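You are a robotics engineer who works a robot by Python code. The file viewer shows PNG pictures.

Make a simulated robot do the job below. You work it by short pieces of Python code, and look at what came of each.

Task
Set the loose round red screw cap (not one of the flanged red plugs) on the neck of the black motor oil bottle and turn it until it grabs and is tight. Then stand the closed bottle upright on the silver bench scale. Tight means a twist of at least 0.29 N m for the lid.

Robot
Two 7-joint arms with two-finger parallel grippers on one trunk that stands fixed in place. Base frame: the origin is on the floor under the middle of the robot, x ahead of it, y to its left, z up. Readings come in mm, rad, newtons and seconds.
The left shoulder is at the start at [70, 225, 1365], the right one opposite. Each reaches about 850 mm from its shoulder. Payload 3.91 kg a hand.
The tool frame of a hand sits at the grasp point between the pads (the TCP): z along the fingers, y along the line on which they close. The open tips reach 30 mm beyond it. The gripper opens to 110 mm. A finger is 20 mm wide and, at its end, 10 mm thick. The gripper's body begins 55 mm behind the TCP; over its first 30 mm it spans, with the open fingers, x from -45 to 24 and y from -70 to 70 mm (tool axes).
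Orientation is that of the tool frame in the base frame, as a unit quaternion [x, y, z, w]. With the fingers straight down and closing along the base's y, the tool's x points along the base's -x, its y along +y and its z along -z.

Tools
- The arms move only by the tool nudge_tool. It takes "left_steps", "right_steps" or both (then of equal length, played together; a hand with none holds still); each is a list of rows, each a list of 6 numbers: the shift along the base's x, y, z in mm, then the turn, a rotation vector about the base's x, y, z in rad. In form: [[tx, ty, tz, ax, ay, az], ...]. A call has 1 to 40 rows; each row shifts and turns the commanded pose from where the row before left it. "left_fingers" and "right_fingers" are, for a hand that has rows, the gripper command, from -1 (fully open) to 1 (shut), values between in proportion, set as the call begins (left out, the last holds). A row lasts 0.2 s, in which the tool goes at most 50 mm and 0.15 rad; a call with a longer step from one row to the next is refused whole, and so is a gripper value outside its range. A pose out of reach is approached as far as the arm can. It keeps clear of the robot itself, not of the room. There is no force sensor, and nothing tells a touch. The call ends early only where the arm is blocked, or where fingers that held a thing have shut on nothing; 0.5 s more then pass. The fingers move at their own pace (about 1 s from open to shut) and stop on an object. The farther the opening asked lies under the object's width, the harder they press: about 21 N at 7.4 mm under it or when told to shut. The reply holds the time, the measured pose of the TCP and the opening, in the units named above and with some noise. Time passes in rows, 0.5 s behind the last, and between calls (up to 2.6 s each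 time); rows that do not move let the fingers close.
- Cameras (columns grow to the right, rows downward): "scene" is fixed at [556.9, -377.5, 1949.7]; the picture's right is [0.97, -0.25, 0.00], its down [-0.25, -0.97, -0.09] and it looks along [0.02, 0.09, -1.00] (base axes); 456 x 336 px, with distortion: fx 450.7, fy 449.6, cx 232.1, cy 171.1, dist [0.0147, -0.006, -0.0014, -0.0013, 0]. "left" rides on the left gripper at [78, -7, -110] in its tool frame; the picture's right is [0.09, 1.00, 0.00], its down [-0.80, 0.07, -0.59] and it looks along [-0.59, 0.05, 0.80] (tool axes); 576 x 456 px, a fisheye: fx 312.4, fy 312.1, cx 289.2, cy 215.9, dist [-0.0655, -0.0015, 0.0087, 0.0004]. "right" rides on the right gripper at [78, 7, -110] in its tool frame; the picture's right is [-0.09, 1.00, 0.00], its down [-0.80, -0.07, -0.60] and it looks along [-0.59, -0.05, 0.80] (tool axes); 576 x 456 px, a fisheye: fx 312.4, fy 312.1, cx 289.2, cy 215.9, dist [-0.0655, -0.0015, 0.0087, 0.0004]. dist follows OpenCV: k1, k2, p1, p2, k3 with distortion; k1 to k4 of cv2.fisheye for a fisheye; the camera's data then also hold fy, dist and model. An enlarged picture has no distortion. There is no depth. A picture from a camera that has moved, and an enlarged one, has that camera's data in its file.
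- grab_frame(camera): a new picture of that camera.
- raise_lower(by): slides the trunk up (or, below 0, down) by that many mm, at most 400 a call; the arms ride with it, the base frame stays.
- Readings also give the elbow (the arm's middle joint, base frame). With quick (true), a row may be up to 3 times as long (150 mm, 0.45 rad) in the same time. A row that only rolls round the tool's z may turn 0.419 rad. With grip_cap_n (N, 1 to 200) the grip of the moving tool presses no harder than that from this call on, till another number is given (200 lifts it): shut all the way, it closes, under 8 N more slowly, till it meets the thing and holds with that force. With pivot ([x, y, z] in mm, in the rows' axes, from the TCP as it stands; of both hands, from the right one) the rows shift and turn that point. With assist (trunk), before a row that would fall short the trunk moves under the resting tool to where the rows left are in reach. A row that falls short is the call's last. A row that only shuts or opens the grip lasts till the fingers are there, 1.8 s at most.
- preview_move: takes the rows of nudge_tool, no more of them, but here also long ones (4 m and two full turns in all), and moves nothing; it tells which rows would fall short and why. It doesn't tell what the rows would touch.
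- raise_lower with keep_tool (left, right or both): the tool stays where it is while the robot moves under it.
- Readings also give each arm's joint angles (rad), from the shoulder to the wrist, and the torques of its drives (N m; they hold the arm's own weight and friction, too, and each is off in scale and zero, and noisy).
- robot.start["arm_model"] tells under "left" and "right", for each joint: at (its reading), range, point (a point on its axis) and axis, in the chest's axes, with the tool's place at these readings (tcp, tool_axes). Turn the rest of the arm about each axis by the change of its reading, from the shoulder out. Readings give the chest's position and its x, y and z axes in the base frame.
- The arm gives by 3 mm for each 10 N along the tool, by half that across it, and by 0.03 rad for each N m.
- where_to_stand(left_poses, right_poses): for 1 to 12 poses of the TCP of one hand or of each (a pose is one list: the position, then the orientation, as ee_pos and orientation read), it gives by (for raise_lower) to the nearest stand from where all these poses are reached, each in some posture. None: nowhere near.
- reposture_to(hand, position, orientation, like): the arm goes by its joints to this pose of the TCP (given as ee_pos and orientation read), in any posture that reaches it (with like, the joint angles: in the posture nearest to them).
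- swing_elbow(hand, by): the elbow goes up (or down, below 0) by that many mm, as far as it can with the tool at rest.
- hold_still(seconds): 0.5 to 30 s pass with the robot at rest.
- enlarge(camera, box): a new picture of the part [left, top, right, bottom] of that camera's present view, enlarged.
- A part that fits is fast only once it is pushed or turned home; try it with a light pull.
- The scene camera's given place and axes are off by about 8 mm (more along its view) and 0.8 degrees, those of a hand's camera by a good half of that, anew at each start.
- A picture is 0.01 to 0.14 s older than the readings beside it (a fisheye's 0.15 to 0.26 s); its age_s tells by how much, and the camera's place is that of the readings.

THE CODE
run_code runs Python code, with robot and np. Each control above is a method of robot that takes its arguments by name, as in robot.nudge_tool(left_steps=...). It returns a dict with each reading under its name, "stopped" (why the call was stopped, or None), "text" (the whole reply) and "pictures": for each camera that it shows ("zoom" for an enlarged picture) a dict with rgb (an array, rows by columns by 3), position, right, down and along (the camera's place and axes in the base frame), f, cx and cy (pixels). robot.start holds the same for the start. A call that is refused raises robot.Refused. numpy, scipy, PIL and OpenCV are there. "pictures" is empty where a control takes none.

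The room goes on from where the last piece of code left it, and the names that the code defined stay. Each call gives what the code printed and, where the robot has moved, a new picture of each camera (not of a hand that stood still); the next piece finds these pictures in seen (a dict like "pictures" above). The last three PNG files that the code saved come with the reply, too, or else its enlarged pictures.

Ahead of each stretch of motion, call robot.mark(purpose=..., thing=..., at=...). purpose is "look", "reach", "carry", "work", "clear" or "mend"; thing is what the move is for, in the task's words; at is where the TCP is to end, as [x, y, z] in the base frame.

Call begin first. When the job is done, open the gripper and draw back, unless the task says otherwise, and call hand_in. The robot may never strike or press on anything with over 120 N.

Request:
begin()

```text
The code runs in /workdir/runs/start0.
time: 0.0
left_ee_pos: [496.2, -15.1, 1275.3]
left_orientation: [0.0, 1.0, 0.0, 0.001]
left_gripper_width: 110.0
left_joint angles: [2.206, 0.059, -1.899, 1.339, -1.461, 0.677, 2.782]
left_joint torques: [14.08, 3.78, 5.87, -4.64, 0.31, -0.36, -0.21]
left_elbow: [316.4, 224.9, 1538.5]
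right_ee_pos: [297.5, -331.4, 1279.3]
right_orientation: [0.0, 1.0, 0.001, -0.001]
right_gripper_width: 110.1
right_joint angles: [0.365, 2.267, 0.089, 2.395, -1.346, 0.794, 2.388]
right_joint torques: [3.58, 7.28, 4.99, -5.82, -0.01, 0.13, -0.05]
right_elbow: [18.9, -451.5, 1553.2]
trunk travel left (down, up): [-860.0, 80.0]
chest position: [3.9, -1.9, 1364.5]
chest axes: [[1.0, 0.0, -0.0032], [0.0, 1.0, 0.0016], [0.0032, -0.0016, 1.0]]
at 0 s; pictures: scene, right, left
```

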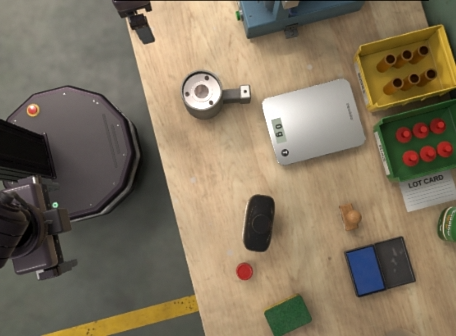

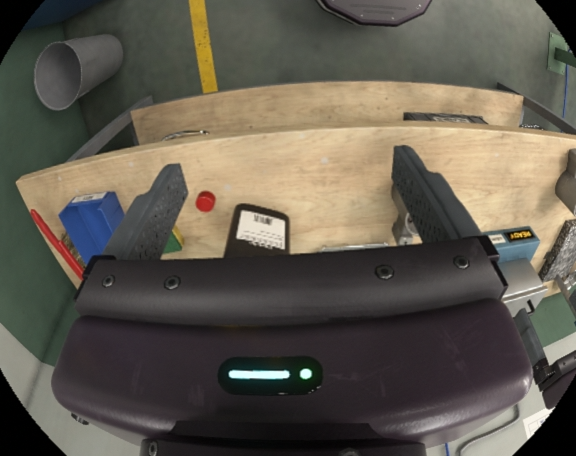

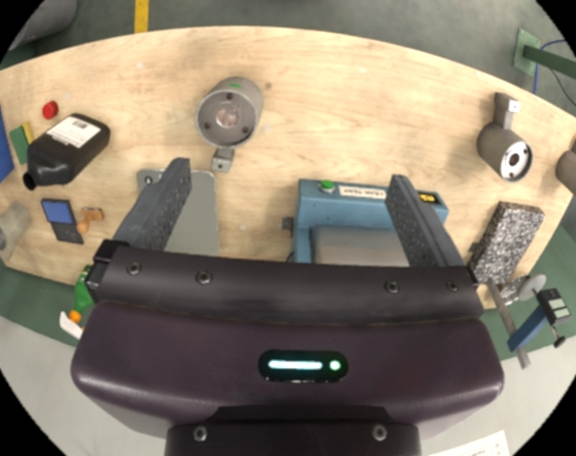

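```python
import json
from PIL import Image
print({k:(v if k not in('pictures',) else None) for k,v in robot.start.items()})
for c,p in robot.start['pictures'].items():
    print(c,{k:v for k,v in p.items() if k!='rgb'})
z1=robot.enlarge(camera='scene',box=[210,180,330,300])
print({k:v for k,v in z1['pictures']['zoom'].items() if k!='rgb'}, z1['pictures']['zoom']['rgb'].shape)
z2=robot.enlarge(camera='left',box=[0,80,130,210])
z3=robot.enlarge(camera='right',box=[180,170,310,270])
```

```text
{'stopped': None, 'text': 'time: 0.0\nleft_ee_pos: [496.2, -15.1, 1275.3]\nleft_orientation: [0.0, 1.0, 0.0, 0.001]\nleft_gripper_width: 110.0\nleft_joint angles: [2.206, 0.059, -1.899, 1.339, -1.461, 0.677, 2.782]\nleft_joint torques: [14.08, 3.78, 5.87, -4.64, 0.31, -0.36, -0.21]\nleft_elbow: [316.4, 224.9, 1538.5]\nright_ee_pos: [297.5, -331.4, 1279.3]\nright_orientation: [0.0, 1.0, 0.001, -0.001]\nright_gripper_width: 110.1\nright_joint angles: [0.365, 2.267, 0.089, 2.395, -1.346, 0.794, 2.388]\nright_joint torques: [3.58, 7.28, 4.99, -5.82, -0.01, 0.13, -0.05]\nright_elbow: [18.9, -451.5, 1553.2]\ntrunk travel left (down, up): [-860.0, 80.0]\nchest position: [3.9, -1.9, 1364.5]\nchest axes: [[1.0, 0.0, -0.0032], [0.0, 1.0, 0.0016], [0.0032, -0.0016, 1.0]]', 'time': 0.0, 'left_ee_pos': [496.2, -15.1, 1275.3], 'left_orientation': [0.0, 1.0, 0.0, 0.001], 'left_gripper_width': 110.0, 'left_joint angles': [2.206, 0.059, -1.899, 1.339, -1.461, 0.677, 2.782], 'left_joint torques': [14.08, 3.78, 5.87, -4.64, 0.31, -0.36, -0.21], 'left_elbow': [316.4, 224.9, 1538.5], 'right_ee_pos': [297.5, -331.4, 1279.3], 'right_orientation': [0.0, 1.0, 0.001, -0.001], 'right_gripper_width': 110.1, 'right_joint angles': [0.365, 2.267, 0.089, 2.395, -1.346, 0.794, 2.388], 'right_joint torques': [3.58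, 7.28, 4.99, -5.82, -0.01, 0.13, -0.05], 'right_elbow': [18.9, -451.5, 1553.2], 'trunk travel left (down, up)': [-860.0, 80.0], 'chest position': [3.9, -1.9, 1364.5], 'chest axes': [[1.0, 0.0, -0.0032], [0.0, 1.0, 0.0016], [0.0032, -0.0016, 1.0]], 'pictures': None, 'arm_model': {'left': {'at': [2.20522, 0.05952, -1.89909, 1.33884, -1.46032, 0.67684, 2.78153], 'range': [[-1.15192, 2.96706], [-0.40143, 2.56563], [-2.56563, 2.56563], [0.03491, 2.51327], [-1.46608, 1.46608], [-2.00713, 2.00713], [-3.00197, 3.00197]], 'point': [[65.7, 157.2, 0.1], [65.7, 227.2, 0.0], [137.9, 232.7, 53.5], [311.0, 226.5, 173.8], [443.9, -26.2, 163.2], [488.2, -9.8, 104.9], [488.5, -10.0, 49.9]], 'axis': [[0.0, -1.0, 0.0016], [-0.5953, 0.0013, 0.8035], [-0.8021, -0.0604, -0.5941], [0.5481, 0.3206, -0.7725], [-0.7261, -0.2761, -0.6297], [-0.3522, 0.9359, -0.0042], [-0.0056, 0.0024, 1.0]], 'slides': [False, False, False, False, False, False, False], 'tcp': [489.2, -10.3, -85.1], 'tool_axes': [[-1.0, 0.0001, -0.0056], [0.0001, 1.0, -0.0024], [0.0056, -0.0024, -1.0]]}, 'right': {'at': [0.36477, 2.26736, 0.08988, 2.39424, -1.34635, 0.79465, 2.38761], 'range': [[-1.15192, 2.96706], [-0.40143, 2.56563], [-2.56563, 2.56563], [0.03491, 2.51327], [-1.46608, 1.46608], [-2.00713, 2.00713], [-3.00197, 3.00197]], 'point': [[65.7, -152.8, 0.7], [65.7, -222.8, 0.8], [44.9, -291.7, 54.8], [14.5, -451.4, 189.2], [248.1, -289.5, 159.9], [287.4, -326.3, 107.7], [287.7, -326.4, 52.7]], 'axis': [[0.0, -1.0, 0.0016], [-0.9331, -0.0006, -0.3596], [-0.2307, -0.7661, 0.5999], [-0.3585, 0.6401, 0.6795], [0.5067, -0.4779, 0.7175], [0.6846, 0.7289, 0.0021], [0.0055, -0.0023, -1.0]], 'slides': [False, False, False, False, False, False, False], 'tcp': [288.5, -326.7, -82.3], 'tool_axes': [[-1.0, 0.0, -0.0055], [0.0, 1.0, -0.0023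], [0.0055, -0.0023, -1.0]]}}}
scene {'position': array([ 556.9, -377.5, 1949.7]), 'right': array([ 0.9692, -0.2463,  0.    ]), 'down': array([-0.2453, -0.9652, -0.0909]), 'along': array([ 0.0224,  0.0881, -0.9959]), 'f': 450.7, 'cx': 232.1, 'cy': 171.1, 'fy': 449.6, 'dist': array([ 0.0147, -0.006 , -0.0014, -0.0013,  0.    ]), 'model': 'radial', 'age_s': 0.088}
right {'position': array([ 219.3, -325.7, 1388.7]), 'right': array([0.087 , 0.9962, 0.0012]), 'down': array([ 0.8014, -0.0708,  0.5939]), 'along': array([ 0.5918, -0.0507, -0.8046]), 'f': 312.4, 'cx': 289.2, 'cy': 215.9, 'fy': 312.1, 'dist': array([-0.0655, -0.0015,  0.0087,  0.0004]), 'model': 'fisheye', 'age_s': 0.211}
left {'position': array([ 419.3,  -22.2, 1386.1]), 'right': array([-8.780e-02,  9.961e-01,  5.000e-04]), 'down': array([0.8015, 0.0703, 0.5938]), 'along': array([ 0.5914,  0.0526, -0.8046]), 'f': 312.4, 'cx': 289.2, 'cy': 215.9, 'fy': 312.1, 'dist': array([-0.0655, -0.0015,  0.0087,  0.0004]), 'model': 'fisheye', 'age_s': 0.18}
{'position': array([ 556.9, -377.5, 1949.7]), 'right': array([ 0.9692, -0.2463,  0.    ]), 'down': array([-0.2453, -0.9652, -0.0909]), 'along': array([ 0.0224,  0.0881, -0.9959]), 'f': 1250.9, 'cx': 122.6, 'cy': -24.9, 'age_s': 0.088} (334, 456, 3)
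at 0 s; pictures: 002_zoom.png, 003_zoom.png, 004_zoom.png
```

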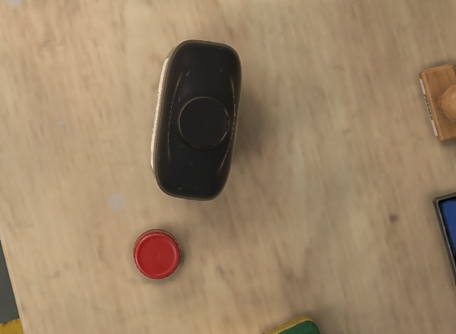

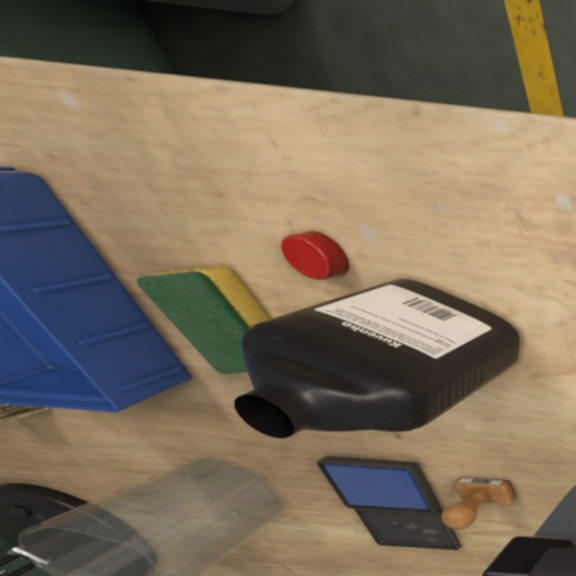

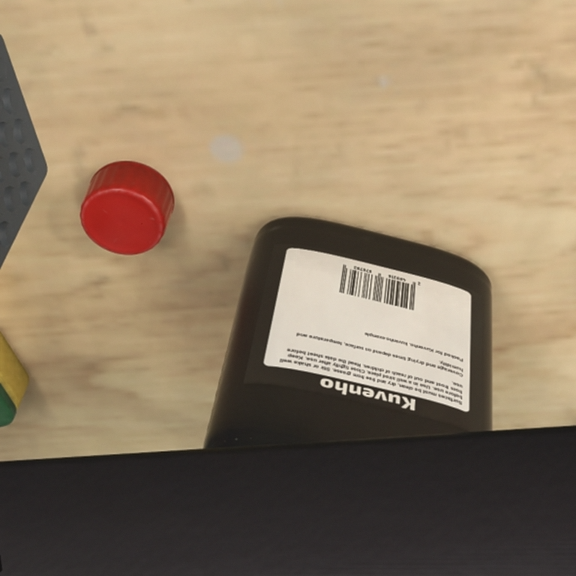

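```python
import cv2
from scipy.spatial.transform import Rotation as R
def meta(p): return {k:v for k,v in p.items() if k!='rgb'}
def ray(p,u,v):
    fy=p.get('fy',p['f'])
    K=np.array([[p['f'],0,p['cx']],[0,fy,p['cy']],[0,0,1.]])
    pt=np.array([[[u,v]]],float)
    m=p.get('model')
    if m=='fisheye': x,y=cv2.fisheye.undistortPoints(pt,K,np.array(p['dist'],float).reshape(4,1))[0,0]
    elif m=='radial': x,y=cv2.undistortPoints(pt,K,np.array(p['dist'],float))[0,0]
    else: x,y=(u-p['cx'])/p['f'],(v-p['cy'])/fy
    d=np.array(p['along'])+x*np.array(p['right'])+y*np.array(p['down'])
    return np.array(p['position'],float),d/np.linalg.norm(d)
def proj(p,X):
    X=np.atleast_2d(np.array(X,float))-np.array(p['position'])
    c=np.stack([X@p['right'],X@p['down'],X@p['along']],1)
    fy=p.get('fy',p['f'])
    K=np.array([[p['f'],0,p['cx']],[0,fy,p['cy']],[0,0,1.]])
    m=p.get('model')
    if m=='fisheye': o=cv2.fisheye.projectPoints(c[:,None,:],np.zeros(3),np.zeros(3),K,np.array(p['dist'],float))[0][:,0]
    elif m=='radial': o=cv2.projectPoints(c,np.zeros(3),np.zeros(3),K,np.array(p['dist'],float))[0][:,0]
    else: o=np.stack([p['cx']+p['f']*c[:,0]/c[:,2],p['cy']+fy*c[:,1]/c[:,2]],1)
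    return o
def atz(p,u,v,z):
    o,d=ray(p,u,v); return o+d*(z-o[2])/d[2]
def tri(rs):
    A=np.zeros((3,3));b=np.zeros(3)
    for o,d in rs:
        M=np.eye(3)-np.outer(d,d);A+=M;b+=M@o
    X=np.linalg.solve(A,b)
    return X,[float(np.linalg.norm(np.cross(X-o,d))) for o,d in rs]
def zoom(cam,box):
    return robot.enlarge(camera=cam,box=[int(b) for b in box])['pictures']['zoom']
def save(img,name,s=1):
    im=Image.fromarray(np.asarray(img).astype(np.uint8))
    if s!=1: im=im.resize((int(im.width*s),int(im.height*s)),Image.BICUBIC)
    im.save(name)
def bright(p,g=0.5): return (255*(p['rgb']/255.)**g).astype(np.uint8)
np.set_printoptions(precision=3,suppress=True)
S1=z1['pictures']['zoom'];L1=z2['pictures']['zoom'];R1=z3['pictures']['zoom']
print(meta(L1),meta(R1))
S2=zoom('scene',[222,192,298,256])
L2=zoom('left',[10,140,70,200])
print(meta(S2),meta(L2))
save(bright(S2),'a.png',2);save(bright(L2),'b.png',1.5); save(bright(L1,0.6),'c.png',1.5)
```

```text
{'position': array([ 419.3,  -22.2, 1386.1]), 'right': array([-0.088,  0.996,  0.001]), 'down': array([0.801, 0.07 , 0.594]), 'along': array([ 0.591,  0.053, -0.805]), 'f': 488.0, 'cx': 854.4, 'cy': 494.0, 'age_s': 0.18} {'position': array([ 219.3, -325.7, 1388.7]), 'right': array([0.087, 0.996, 0.001]), 'down': array([ 0.801, -0.071,  0.594]), 'along': array([ 0.592, -0.051, -0.805]), 'f': 1308.9, 'cx': 487.5, 'cy': 269.1, 'age_s': 0.211}
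{'position': array([ 556.9, -377.5, 1949.7]), 'right': array([ 0.969, -0.246,  0.   ]), 'down': array([-0.245, -0.965, -0.091]), 'along': array([ 0.022,  0.088, -0.996]), 'f': 2343.7, 'cx': 82.7, 'cy': -108.9, 'age_s': 0.088} {'position': array([ 419.3,  -22.2, 1386.1]), 'right': array([-0.088,  0.996,  0.001]), 'down': array([0.801, 0.07 , 0.594]), 'along': array([ 0.591,  0.053, -0.805]), 'f': 1038.9, 'cx': 1499.4, 'cy': 525.2, 'age_s': 0.18}
at 0 s; pictures: a.png, b.png, c.png
```

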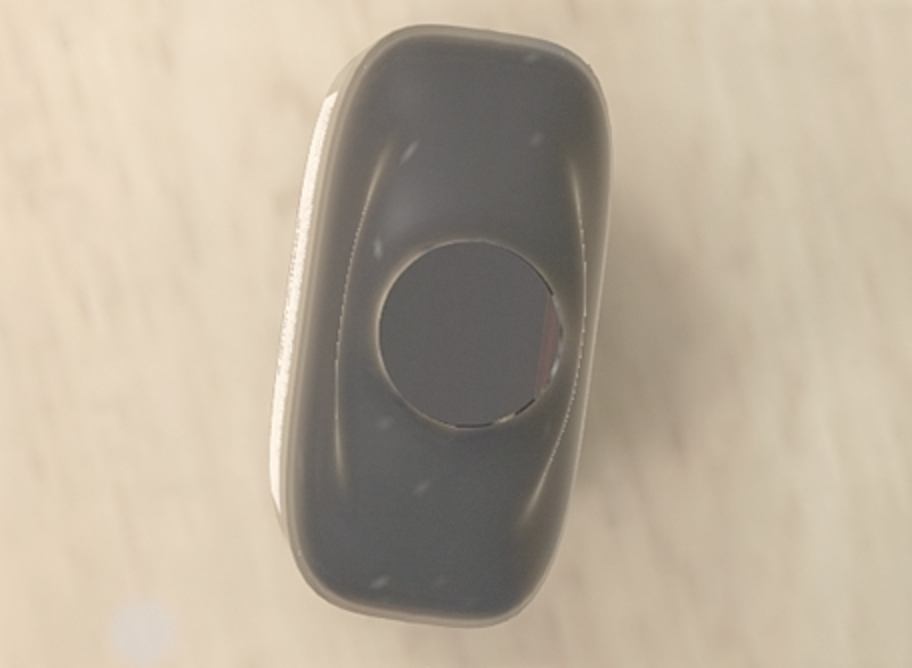

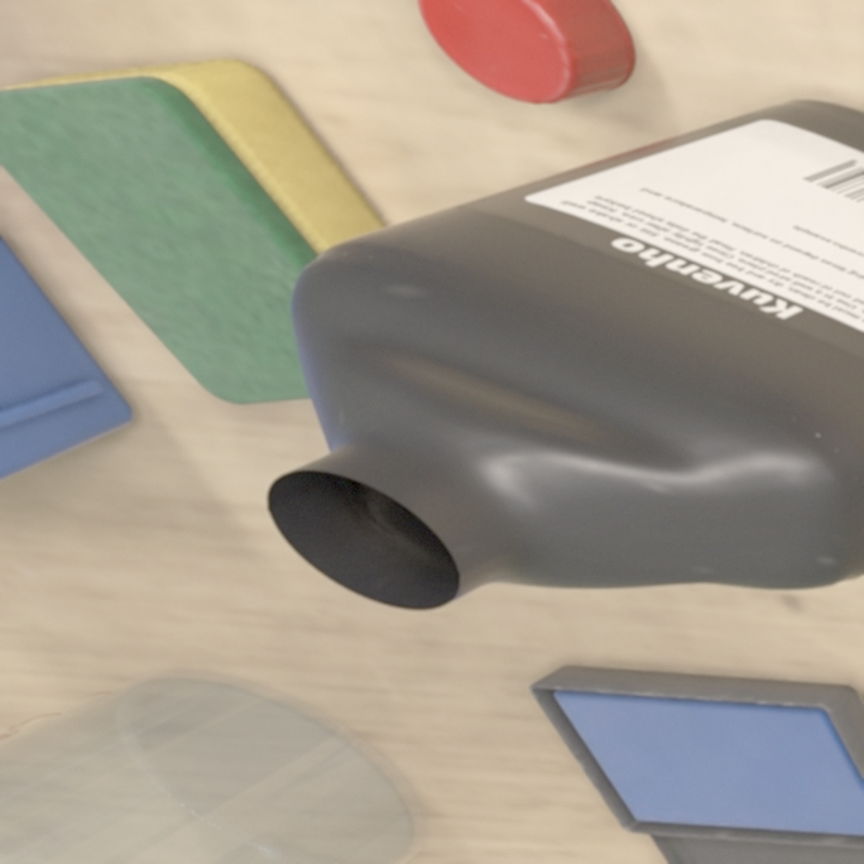

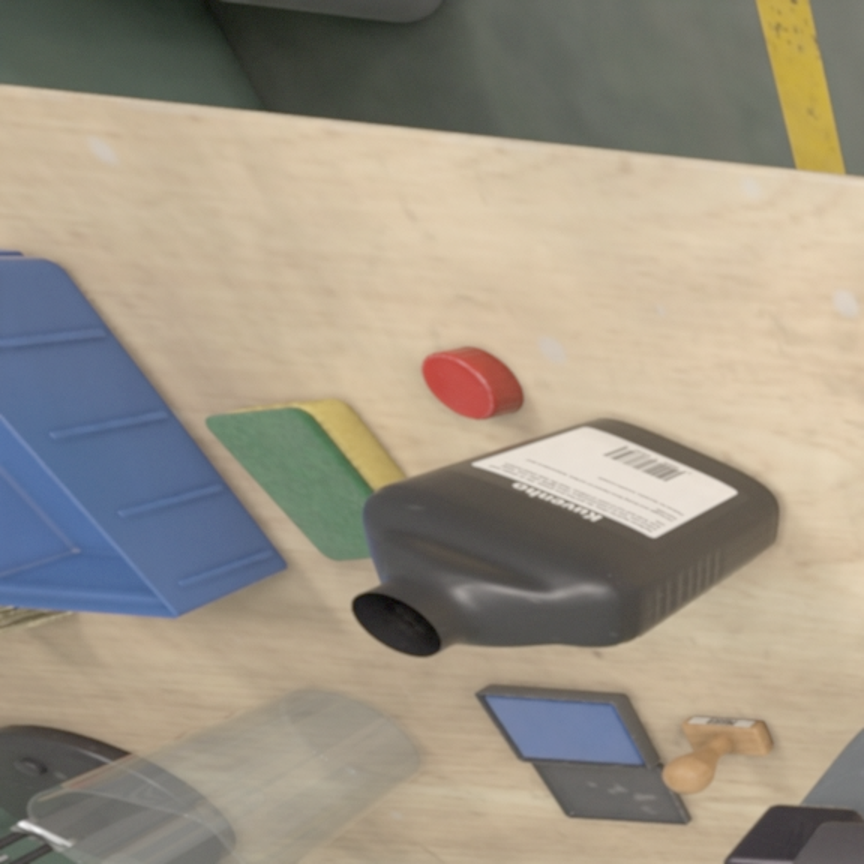

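```python
print('neck',tri([ray(S2,471/2,333/2),ray(L2,364/1.5,539/1.5)]))
for n,a,b,c in [('cap',(156,254),(457/1.5,384/1.5),(123,221)),('spot',(117,201),(368,233),(226,149))]:
    rs=[ray(S1,*a),ray(L1,*b),ray(R1,*c)]
    print(n,tri(rs),'\n  SL',tri(rs[:2]),'\n  LR',tri(rs[1:]),'\n  SR',tri(rs[::2]))
# label corners
for a,b in [((585/1.5,426/1.5),(287,248)),((738/1.5,490/1.5),(471,291)),((654/1.5,537/1.5),(469,412)),((472/1.5,464/1.5),(264,366))]:
    print(tri([ray(L1,*a),ray(R1,*b)]))
S3=zoom('scene',[170,60,380,214]);L3=zoom('left',[110,60,290,260]);R3=zoom('right',[290,130,440,260])
save(S3['rgb'],'a.png',2);save(L3['rgb'],'b.png',1.5);save(R3['rgb'],'c.png',1.5)
```

```text
neck (array([ 607.69 , -412.103, 1085.166]), [2.2393433417886546, 2.239343341788513])
cap (array([ 550.372, -520.787,  888.367]), [3.640836526405077, 5.073700090768763, 5.300011655965557]) 
  SL (array([ 551.625, -515.493,  897.342]), [1.4355123366190174, 1.4355123366191087]) 
  LR (array([ 554.464, -528.469,  880.072]), [3.8303847423655397, 3.8303847423655597]) 
  SR (array([ 548.871, -521.019,  883.914]), [3.534044282246582, 3.534044282246586])
spot (array([ 529.557, -472.039,  865.971]), [3.502652827030952, 5.773873840896366, 5.308006478152106]) 
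  SL (array([ 531.04 , -467.127,  876.08 ]), [2.0623527491678018, 2.062352749167833]) 
  LR (array([ 533.47 , -478.659,  857.449]), [4.374273430064758, 4.3742734300649]) 
  SR (array([ 527.704, -472.019,  860.983]), [3.137342108134023, 3.137342108134231])
(array([ 570.377, -451.897,  889.458]), [3.9760490675302456, 3.9760490675302376])
(array([ 602.967, -368.155,  890.435]), [4.310389616527636, 4.310389616527785])
(array([ 604.495, -368.077,  973.272]), [3.5639637570880227, 3.563963757087914])
(array([ 571.418, -451.32 ,  972.059]), [3.0989233924361894, 3.0989233924359962])
at 0 s; pictures: a.png, b.png, c.png
```

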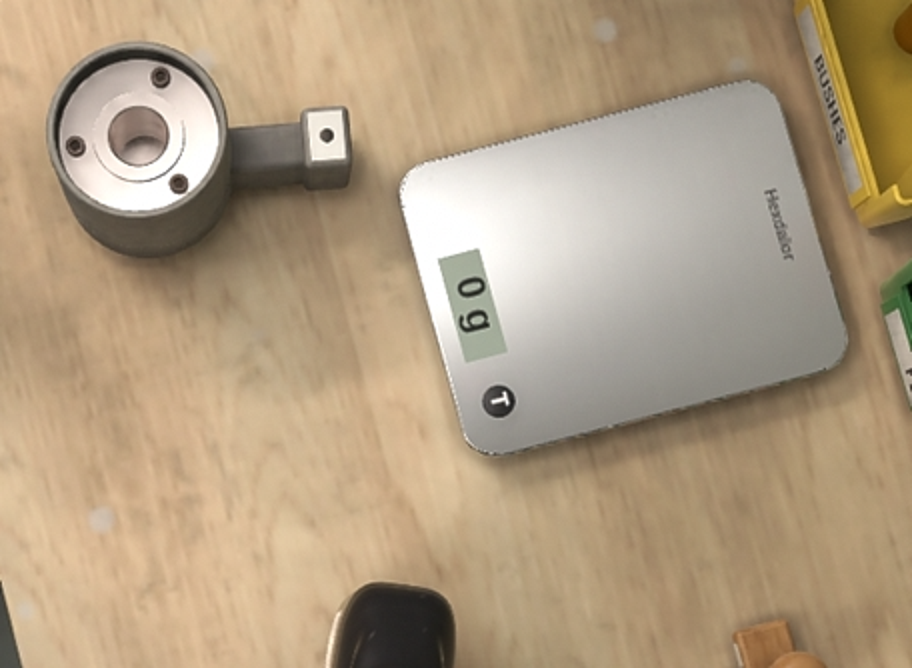

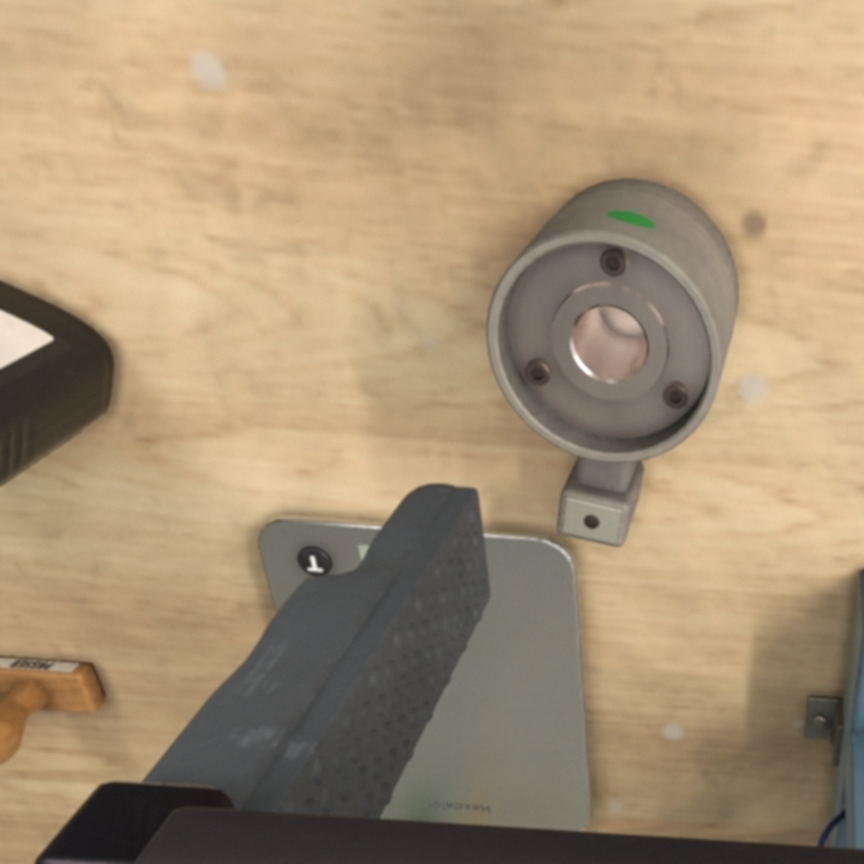

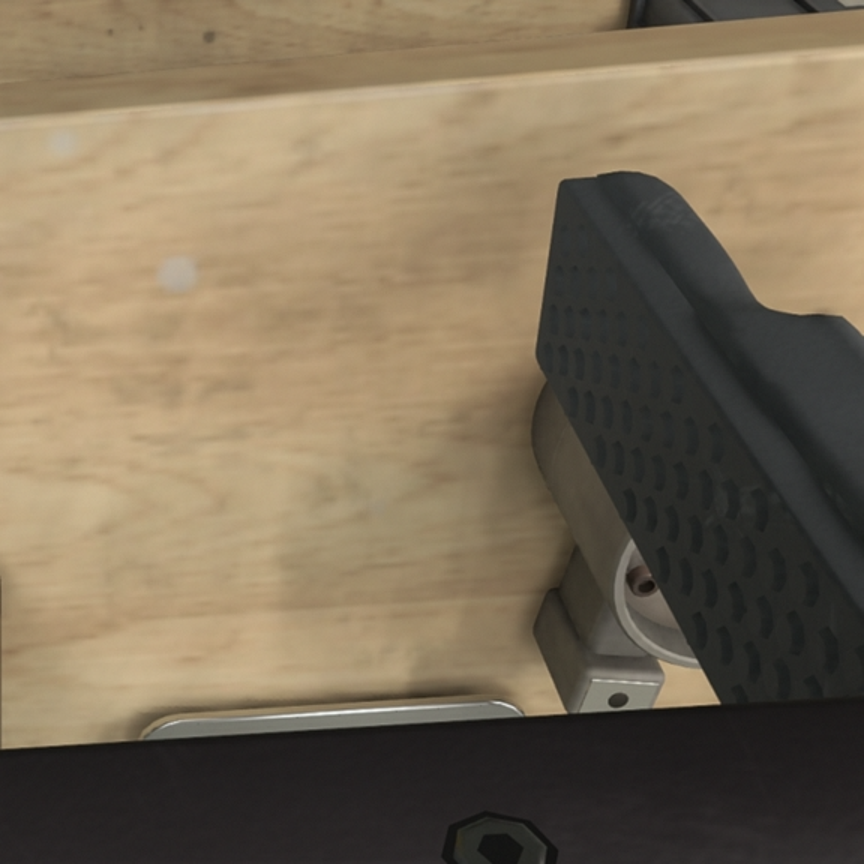

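```python
pts={
'spot2':[(S3,102/2,519/2),(L3,208/1.5,70/1.5),(R3,177/1.5,273/1.5)],
'hole':[(S3,326.5/2,135/2),(L3,591.5/1.5,521.5/1.5),(R3,618.5/1.5,700/1.5)],
'screwA':[(S3,178/2,184/2),(L3,538/1.5,373/1.5),(R3,646/1.5,584/1.5)],
'screwB':[(S3,75/2,146/2),(L3,612/1.5,262/1.5)],
'screwC':[(S3,161/2,76/2),(L3,675/1.5,397/1.5)],
'T':[(S3,499/2,401/2),(L3,315/1.5,560/1.5)],
'spot3':[(S3,604/2,30/2),(L3,672/1.5,732/1.5)],
'spot4':[(S3,24/2,608/2),(R3,63/1.5,142/1.5)],
'spot5':[(S3,737/2,64/2),(L3,615/1.5,806/1.5)],
'spot1':[(S1,117,201),(L1,368,233),(R1,226,149)],
'cap':[(S1,156,254),(L1,457/1.5,384/1.5),(R1,123,221)],
'neck':[(S2,471/2,333/2),(L2,364/1.5,539/1.5)],
'lab1':[(L1,585/1.5,426/1.5),(R1,287,248)],
'lab2':[(L1,738/1.5,490/1.5),(R1,471,291)],
'lab3':[(L1,654/1.5,537/1.5),(R1,469,412)],
'lab4':[(L1,472/1.5,464/1.5),(R1,264,366)],
}
for k,v in pts.items(): print(k,tri([ray(*o) for o in v]))
RF1=zoom('right',[110,150,210,270]);RF2=zoom('right',[380,130,490,250])
LF1=zoom('left',[110,150,210,270]);LF2=zoom('left',[375,160,480,280])
def hcat(*ims):
    h=max(i.shape[0] for i in ims)
    return np.concatenate([np.pad(i,((0,h-i.shape[0]),(0,0),(0,0))) for i in ims],1)
def toolpose(r,h): return np.array(r[h+'_ee_pos']),R.from_quat(r[h+'_orientation'])
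def draw(p,X,col=(255,0,0),img=None,r=2):
    img=np.ascontiguousarray(p['rgb'].copy() if img is None else img)
    for u,v in proj(p,X): cv2.circle(img,(int(round(u*16)),int(round(v*16))),r*16,col,-1,cv2.LINE_AA,4)
    return img
for h,a,b,n in(('right',RF1,RF2,'a.png'),('left',LF1,LF2,'b.png')):
    t,Q=toolpose(robot.start,h)
    X=t+Q.apply([[x,y,z] for x in(-10,0,10) for y in(-55,55) for z in(30,0,-30)])
    save(hcat(draw(a,X,img=bright(a,.7)),draw(b,X,img=bright(b,.7))),n); print(a['rgb'].shape,b['rgb'].shape)
```

```text
spot2 (array([ 487.142, -281.049,  865.345]), [2.6383649732196948, 6.439509611355325, 4.675269320278177])
hole (array([ 657.232, -115.186,  926.261]), [2.436459216307931, 6.171372471134619, 4.390930322879056])
screwA (array([ 573.859, -128.319,  956.75 ]), [2.7414472442001068, 6.199997617605533, 3.7950744655813833])
screwB (array([527.32 , -96.776, 968.098]), [3.330316334701842, 3.330316334701897])
screwC (array([578.274, -72.502, 970.093]), [2.856489812663671, 2.856489812663479])
T (array([ 713.51 , -271.455,  897.636]), [1.9928723751307427, 1.9928723751306296])
spot3 (array([824.794, -83.011, 886.271]), [1.1751496972919844, 1.175149697292117])
spot4 (array([ 430.903, -317.908,  859.684]), [1.827387833064537, 1.827387833064499])
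spot5 (array([ 891.963, -119.987,  884.323]), [0.731369608860657, 0.7313696088606338])
spot1 (array([ 529.557, -472.039,  865.971]), [3.502652827030952, 5.773873840896366, 5.308006478152106])
cap (array([ 550.372, -520.787,  888.367]), [3.640836526405077, 5.073700090768763, 5.300011655965557])
neck (array([ 607.69 , -412.103, 1085.166]), [2.2393433417886546, 2.239343341788513])
lab1 (array([ 570.377, -451.897,  889.458]), [3.9760490675302456, 3.9760490675302376])
lab2 (array([ 602.967, -368.155,  890.435]), [4.310389616527636, 4.310389616527785])
lab3 (array([ 604.495, -368.077,  973.272]), [3.5639637570880227, 3.563963757087914])
lab4 (array([ 571.418, -451.32 ,  972.059]), [3.0989233924361894, 3.0989233924359962])
(576, 576, 3) (576, 576, 3)
(576, 576, 3) (576, 576, 3)
at 0 s; pictures: a.png, b.png
```

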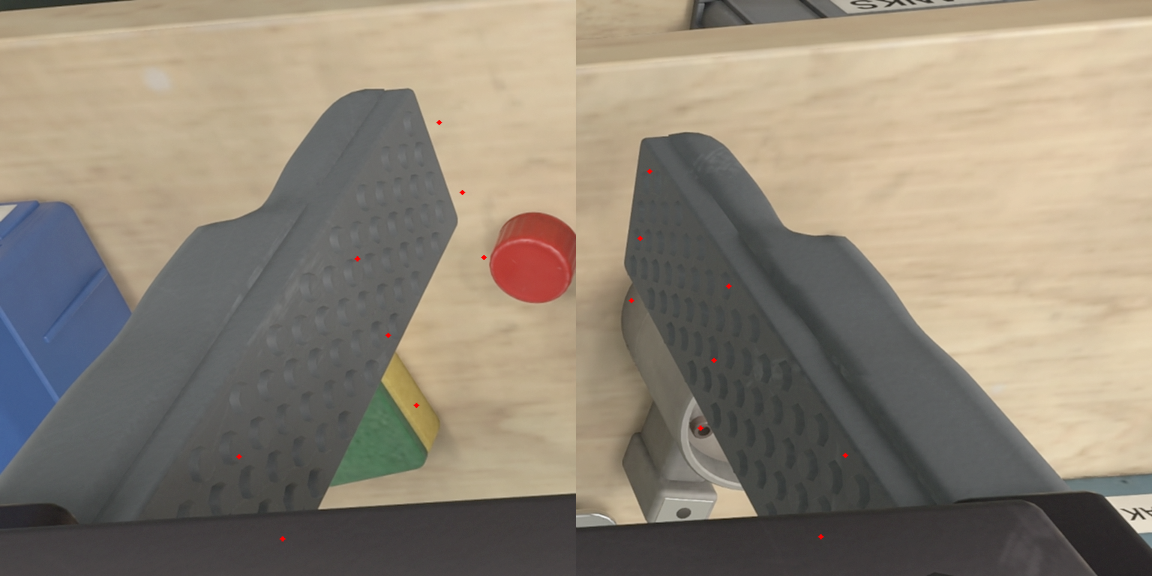

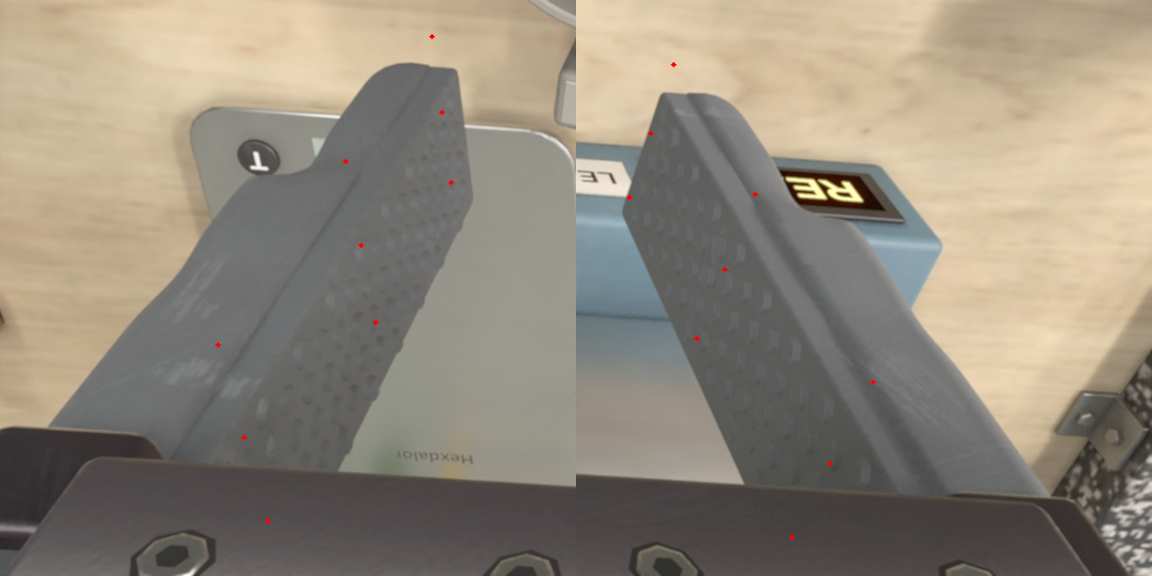

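```python
from scipy.optimize import least_squares
def tag(p,cam,shot): p['cam']=cam;p['shot']=shot;return p
for p in(S1,S2,S3):tag(p,'scene','S')
for p in(L1,L2,L3,LF1,LF2):tag(p,'left','L0')
for p in(R1,R3,RF1,RF2):tag(p,'right','R0')
def corr(p,d,e=None):
    q=dict(p);M=np.stack([p['right'],p['down'],p['along']],1)
    U,_,Vt=np.linalg.svd(M);M=U@Vt
    pos=np.array(p['position'])+M@d[:3];M=M@R.from_rotvec(d[3:]).as_matrix()
    if e is not None: pos=pos+e[:3];M=R.from_rotvec(e[3:]).as_matrix()@M
    q['position']=pos;q['right'],q['down'],q['along']=M.T
    return q
fing=[]
def addfing(p,r,h,loc,uv):
    t,Q=toolpose(r,h);fing.append((p,t,Q,np.array(loc,float),np.array(uv,float)))
for p,h,y,a,b in[(RF1,'right',-55,(413,89),(458,222)),(RF2,'right',55,(65,138),(48,268)),(LF1,'left',-55,(457,68),(473,203)),(LF2,'left',55,(86,93),(46,213))]:
    addfing(p,robot.start,h,[10,y,30],a);addfing(p,robot.start,h,[-10,y,30],b)
CAL={c:np.zeros(6) for c in('scene','left','right')};SH={};P3={}
def BA(verbose=True):
    global TZ
    cams=list(CAL);names=list(pts);shots=sorted({o[0]['shot'] for v in pts.values() for o in v}-{'S'})
    x0=np.concatenate([np.zeros(18),np.zeros(6*len(shots)),[870,0,0,0]]+[tri([ray(*o) for o in pts[n]])[0] for n in names])
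    def un(x):
        c={k:x[6*i:6*i+6] for i,k in enumerate(cams)};s={k:x[18+6*i:24+6*i] for i,k in enumerate(shots)}
        j=18+6*len(shots);return c,s,x[j:j+4],dict(zip(names,x[j+4:].reshape(-1,3)))
    def res(x):
        c,s,g,P=un(x);r=[]
        r+=list(c['scene']/np.array([5,5,10,.009,.009,.009]))
        for k in('left','right'): r+=list(c[k]/np.array([3,3,4,.006,.006,.006]))
        for k in s: r+=list(s[k]/np.array([.5,.5,.5,.002,.002,.002]))
        r+=list(g[1:]/np.array([1,.5,1]))
        for n in names:
            for p,u,v in pts[n]:
                r+=list((proj(corr(p,c[p['cam']],s.get(p['shot'])),P[n])[0]-[u,v])/max(1.0,p['f']*0.0007))
            if n.startswith('spot'): r.append((P[n][2]-g[0])/.3)
        for p,t,Q,l,uv in fing:
            l=l+np.sign(l)*g[1:]
            r+=list((proj(corr(p,c[p['cam']]),t+Q.apply(l))[0]-uv)/3.5)
        return np.array(r)
    o=least_squares(res,x0,x_scale='jac');c,s,g,P=un(o.x)
    sd=un(np.sqrt(np.diag(np.linalg.inv(o.jac.T@o.jac))))
    CAL.update(c);SH.update(s);P3.update(P);TZ=g[0]
    if verbose:
        print('cost',2*o.cost,'dof',len(o.fun)-len(x0),'max',np.abs(o.fun).max());print(c,g,sd[2]);print(s)
        for n in names:print(n,P[n],sd[3][n])
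def C(p): return corr(p,CAL[p['cam']],SH.get(p['shot']))
BA()
```

```text
cost 11.878253637288562 dof 46 max 1.3992914478589544
{'scene': array([ 1.49 , -1.228, -5.356, -0.003, -0.   ,  0.008]), 'left': array([-1.145, -2.086, -5.597,  0.002,  0.001,  0.   ]), 'right': array([ 2.218,  2.721,  3.464, -0.007, -0.001,  0.001])} [874.846  -0.398  -0.108   0.207] [4.499 0.192 0.444 0.938]
{'L0': array([-0.082,  0.007,  0.01 ,  0.   ,  0.   ,  0.   ]), 'R0': array([ 0.065, -0.014, -0.025, -0.   , -0.001, -0.   ])}
spot2 [ 485.928 -281.086  874.853] [1.922 1.779 4.483]
hole [ 656.98  -116.958  930.517] [2.9   1.447 4.643]
screwA [ 573.365 -129.827  962.025] [2.136 1.281 3.904]
screwB [526.354 -97.5   962.517] [1.933 1.212 4.539]
screwC [578.648 -72.891 962.241] [2.314 1.254 4.539]
T [ 713.966 -275.126  891.924] [3.356 2.095 4.84 ]
spot3 [830.194 -84.26  874.854] [4.227 1.918 4.508]
spot4 [ 432.821 -318.575  874.868] [1.77  1.886 4.509]
spot5 [ 897.308 -122.245  874.833] [4.772 2.041 4.507]
spot1 [ 527.644 -470.396  874.823] [2.332 2.922 4.517]
cap [ 548.329 -518.979  896.545] [2.539 3.249 4.642]
neck [ 605.836 -415.359 1085.049] [2.266 2.552 3.033]
lab1 [ 563.942 -445.018  905.046] [2.555 2.684 4.471]
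lab2 [ 596.321 -364.04   904.742] [2.618 2.244 4.428]
lab3 [ 597.81  -364.272  985.271] [2.326 1.926 3.514]
lab4 [ 564.924 -444.749  985.282] [2.316 2.294 3.565]
at 0 s; pictures: none, as the robot has not moved
```

```python
RC=tag(zoom('right',[180,176,230,226]),'right','R0');SC=tag(zoom('scene',[220,253,270,290]),'scene','S');LC=tag(zoom('left',[30,90,70,130]),'left','L0')
def circ(c,r,z,n=36): a=np.linspace(0,2*np.pi,n,endpoint=False);return np.stack([c[0]+r*np.cos(a),c[1]+r*np.sin(a),np.full(n,z)],1)
cap=P3['cap']
X=np.concatenate([circ(cap,19.5,cap[2]),circ(cap,19.5,TZ)])
save(hcat(*[draw(C(p),X,(0,255,0),r=1) for p in(RC,SC,LC)]),'a.png')
nk=P3['neck'];ang=np.radians(68);eL=np.array([np.cos(ang),np.sin(ang),0]);eN=np.array([-np.sin(ang),np.cos(ang),0])
for uv in[(410,24),(490,30),(560,48),(608,110),(598,300),(570,520),(500,627),(420,622),(340,605),(288,520),(310,300),(345,100)]:
    d=atz(C(S2),uv[0]/2,uv[1]/2,1030)-nk;print(uv,round(d@eL,1),round(d@eN,1))
print('neck r',[np.linalg.norm(atz(C(S2),u/2,v/2,nk[2])-nk) for u,v in[(378,333),(563,333),(471,239),(471,427)]])
for uv in[(393,172),(768,73),(857,365),(474,463),(640,265)]: print('scale',atz(C(S3),uv[0]/2,uv[1]/2,892))
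S0=tag(dict(robot.start['pictures']['scene']),'scene','S')
for n,uv,z in[('sponge',(265,311),900),('sponge',(301,294),900),('hub',(202,91),965),('stamp',(350,218),930),('machine',(247,38),900),('ybin',(353,60),980),('ybin',(370,112),980),('gbin',(374,125),980),('gbin',(392,182),980),('edge',(128,25),875),('edge',(203,330),875)]:print(n,atz(C(S0),*uv,z))
X=np.concatenate([[nk*[1,1,0]+eL*a+eN*b+[0,0,z] for a,b in[(57,0),(57,28),(0,28),(-57,28),(57,-28)]] for z in range(875,1080,20)])
save(draw(C(L1),X,(0,255,0),img=bright(L1,.6),r=1),'b.png',2)
save(S0['rgb'],'c.png',2.5)
```

```text
(410, 24) 57.4 15.7
(490, 30) 58.2 -0.1
(560, 48) 56.4 -14.2
(608, 110) 45.5 -25.1
(598, 300) 8.3 -27.5
(570, 520) -34.8 -27.2
(500, 627) -57.1 -16.1
(420, 622) -58.1 -0.5
(340, 605) -56.8 15.4
(288, 520) -41.8 27.5
(310, 300) 1.2 28.5
(345, 100) 40.9 26.6
neck r [np.float64(17.26085503022296), np.float64(16.854542142720298), np.float64(17.163949003427636), np.float64(17.285441199374702)]
scale [ 690.943 -136.78   892.   ]
scale [ 907.441 -135.703  892.   ]
scale [ 909.442 -305.908  892.   ]
scale [ 691.725 -304.602  892.   ]
scale [ 809.224 -221.949  892.   ]
sponge [ 572.101 -617.192  900.   ]
sponge [ 661.907 -601.327  900.   ]
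hub [ 560.418 -100.59   965.   ]
stamp [ 811.244 -460.321  930.   ]
machine [697.861  16.141 900.   ]
ybin [ 901.524 -122.187  980.   ]
ybin [ 905.284 -244.348  980.   ]
gbin [ 905.668 -274.39   980.   ]
gbin [ 908.22  -404.638  980.   ]
edge [425.492 131.627 875.   ]
edge [ 421.387 -627.916  875.   ]
at 0 s; pictures: a.png, b.png, c.png
```

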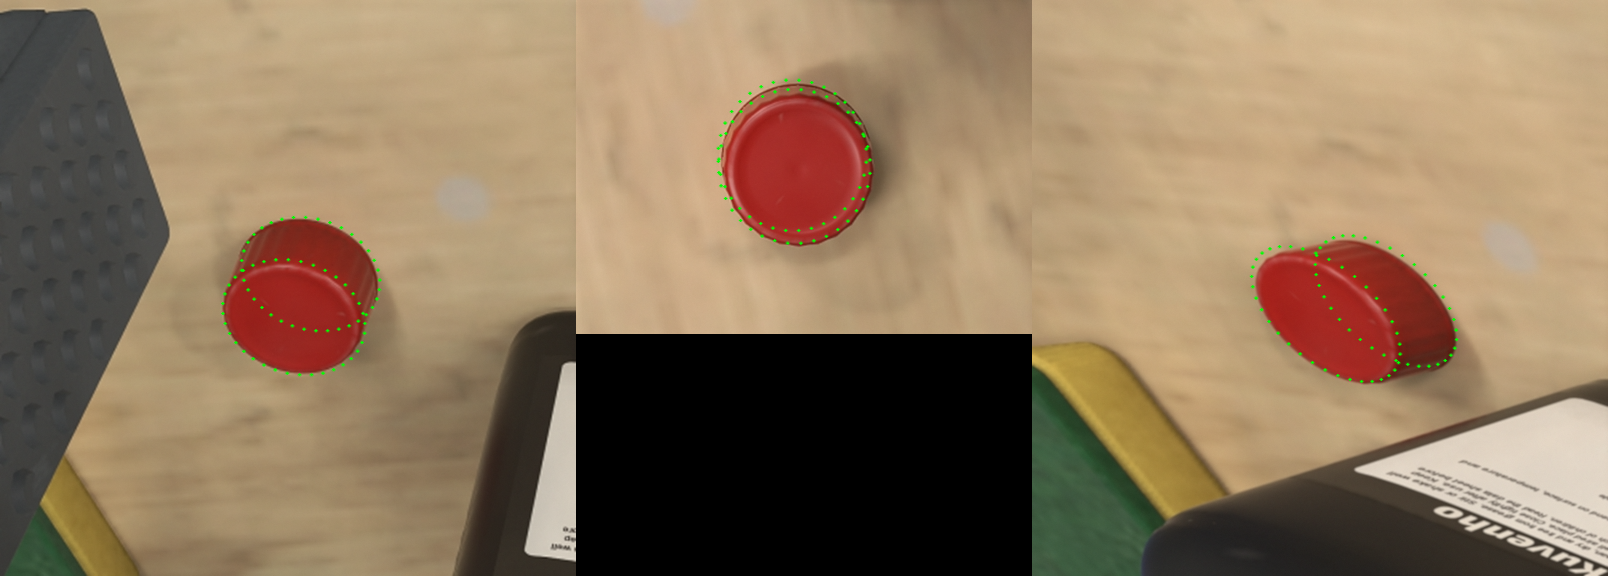

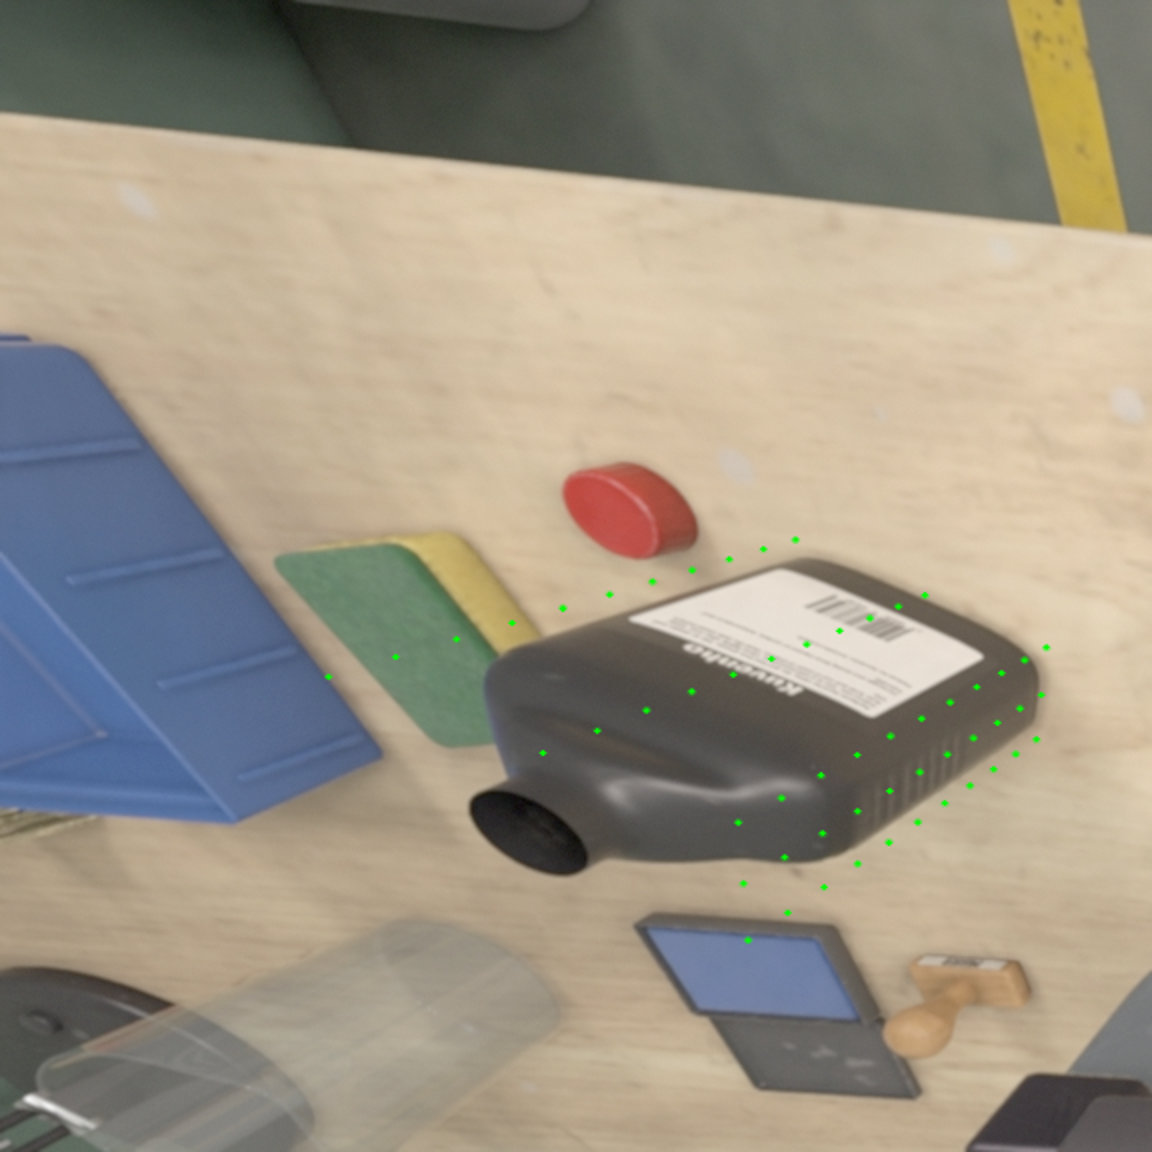

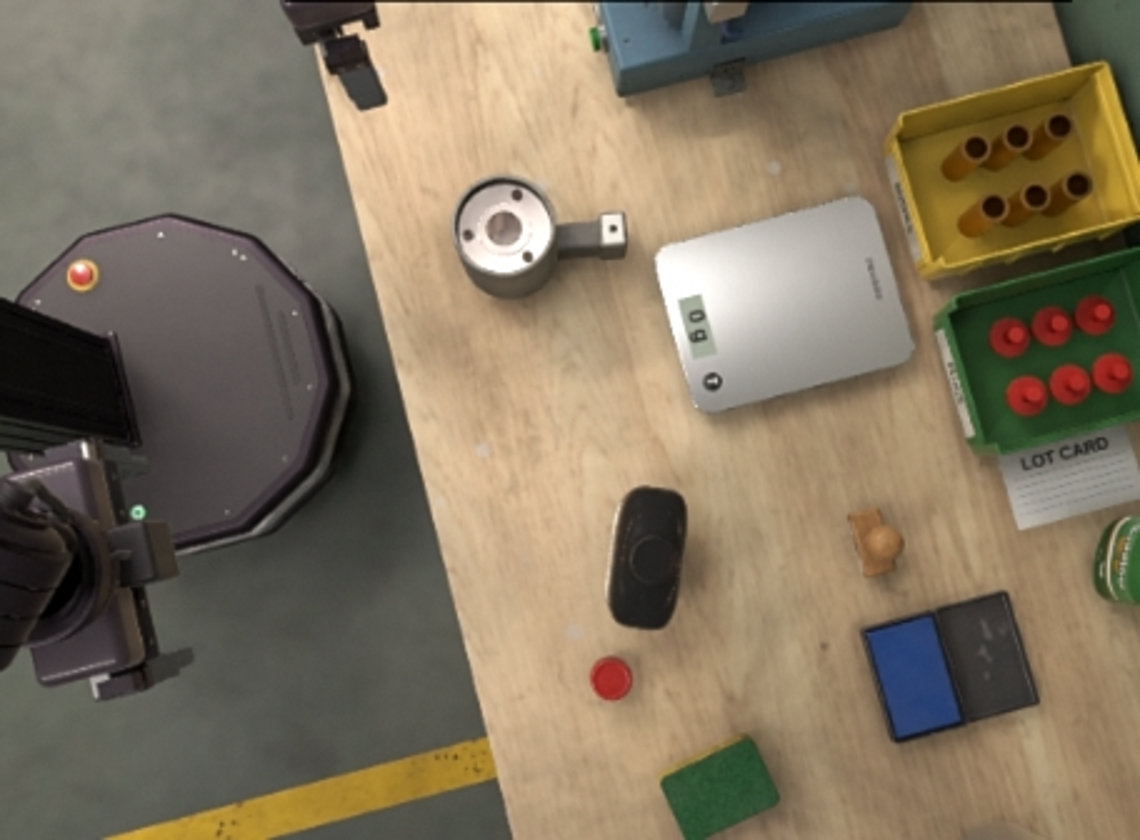

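```python
def down(yaw): return R.from_euler('z',yaw,degrees=True)*R.from_quat([0,1,0,0])
def side(yaw,tilt):
    a,t=np.radians([yaw,tilt]);z=np.array([np.cos(a)*np.cos(t),np.sin(a)*np.cos(t),-np.sin(t)])
    x=np.array([np.cos(a)*np.sin(t),np.sin(a)*np.sin(t),np.cos(t)]);return R.from_matrix(np.stack([x,np.cross(z,x),z],1))
def hd(yaw): return np.array([np.cos(np.radians(yaw)),np.sin(np.radians(yaw)),0])
def pl(p,Q): return [float(v) for v in list(p)+list(Q.as_quat())]
AM=robot.start['arm_model']
def fk(h,q,full=False):
    m=AM[h];Rm=np.eye(3);t=np.zeros(3);P=[]
    for i in range(7):
        a=np.array(m['axis'][i]);a=a/np.linalg.norm(a);p=np.array(m['point'][i]);P.append(Rm@p+t)
        Ri=R.from_rotvec(a*(q[i]-m['at'][i])).as_matrix();t=t+Rm@(p-Ri@p);Rm=Rm@Ri
    o=(Rm@np.array(m['tcp'])+t,Rm@np.array(m['tool_axes']).T)
    return o+(np.array(P),) if full else o
for tilt in(0,20,45):
    print('in place',tilt,robot.where_to_stand(left_poses=[pl(np.array([605.8,-415.4,1000])-40*hd(-112),side(-112,tilt))])['text'])
for tilt in(0,10,20,30):
  for back in (15,30):
    print('scale',tilt,back,robot.where_to_stand(left_poses=[pl(np.array([795,-212,1010])-back*hd(-31),side(-31,tilt))])['text'])
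for tilt in(0,10,20,30):
    print('work',tilt,robot.where_to_stand(left_poses=[pl(np.array([570,-310,990])-20*hd(-45),side(-45,tilt))])['text'])
print(robot.where_to_stand(right_poses=[pl([549,-519,908],down(270)),pl([606,-415,1040],down(68)),pl([570,-310,1100],down(270))])['text'])
for x in (740,770,800): print(x,robot.where_to_stand(right_poses=[pl([x,-221,1120],down(0))])['text'])
```

```text
in place 0 by: None
in place 20 by: None
in place 45 by: None
scale 0 15 by: None
scale 0 30 by: -400.0
scale 10 15 by: None
scale 10 30 by: None
scale 20 15 by: None
scale 20 30 by: None
scale 30 15 by: None
scale 30 30 by: None
work 0 by: -300.0
work 10 by: -300.0
work 20 by: -300.0
work 30 by: -200.0
by: -200.0
740 by: None
770 by: None
800 by: None
at 0 s; pictures: scene
```

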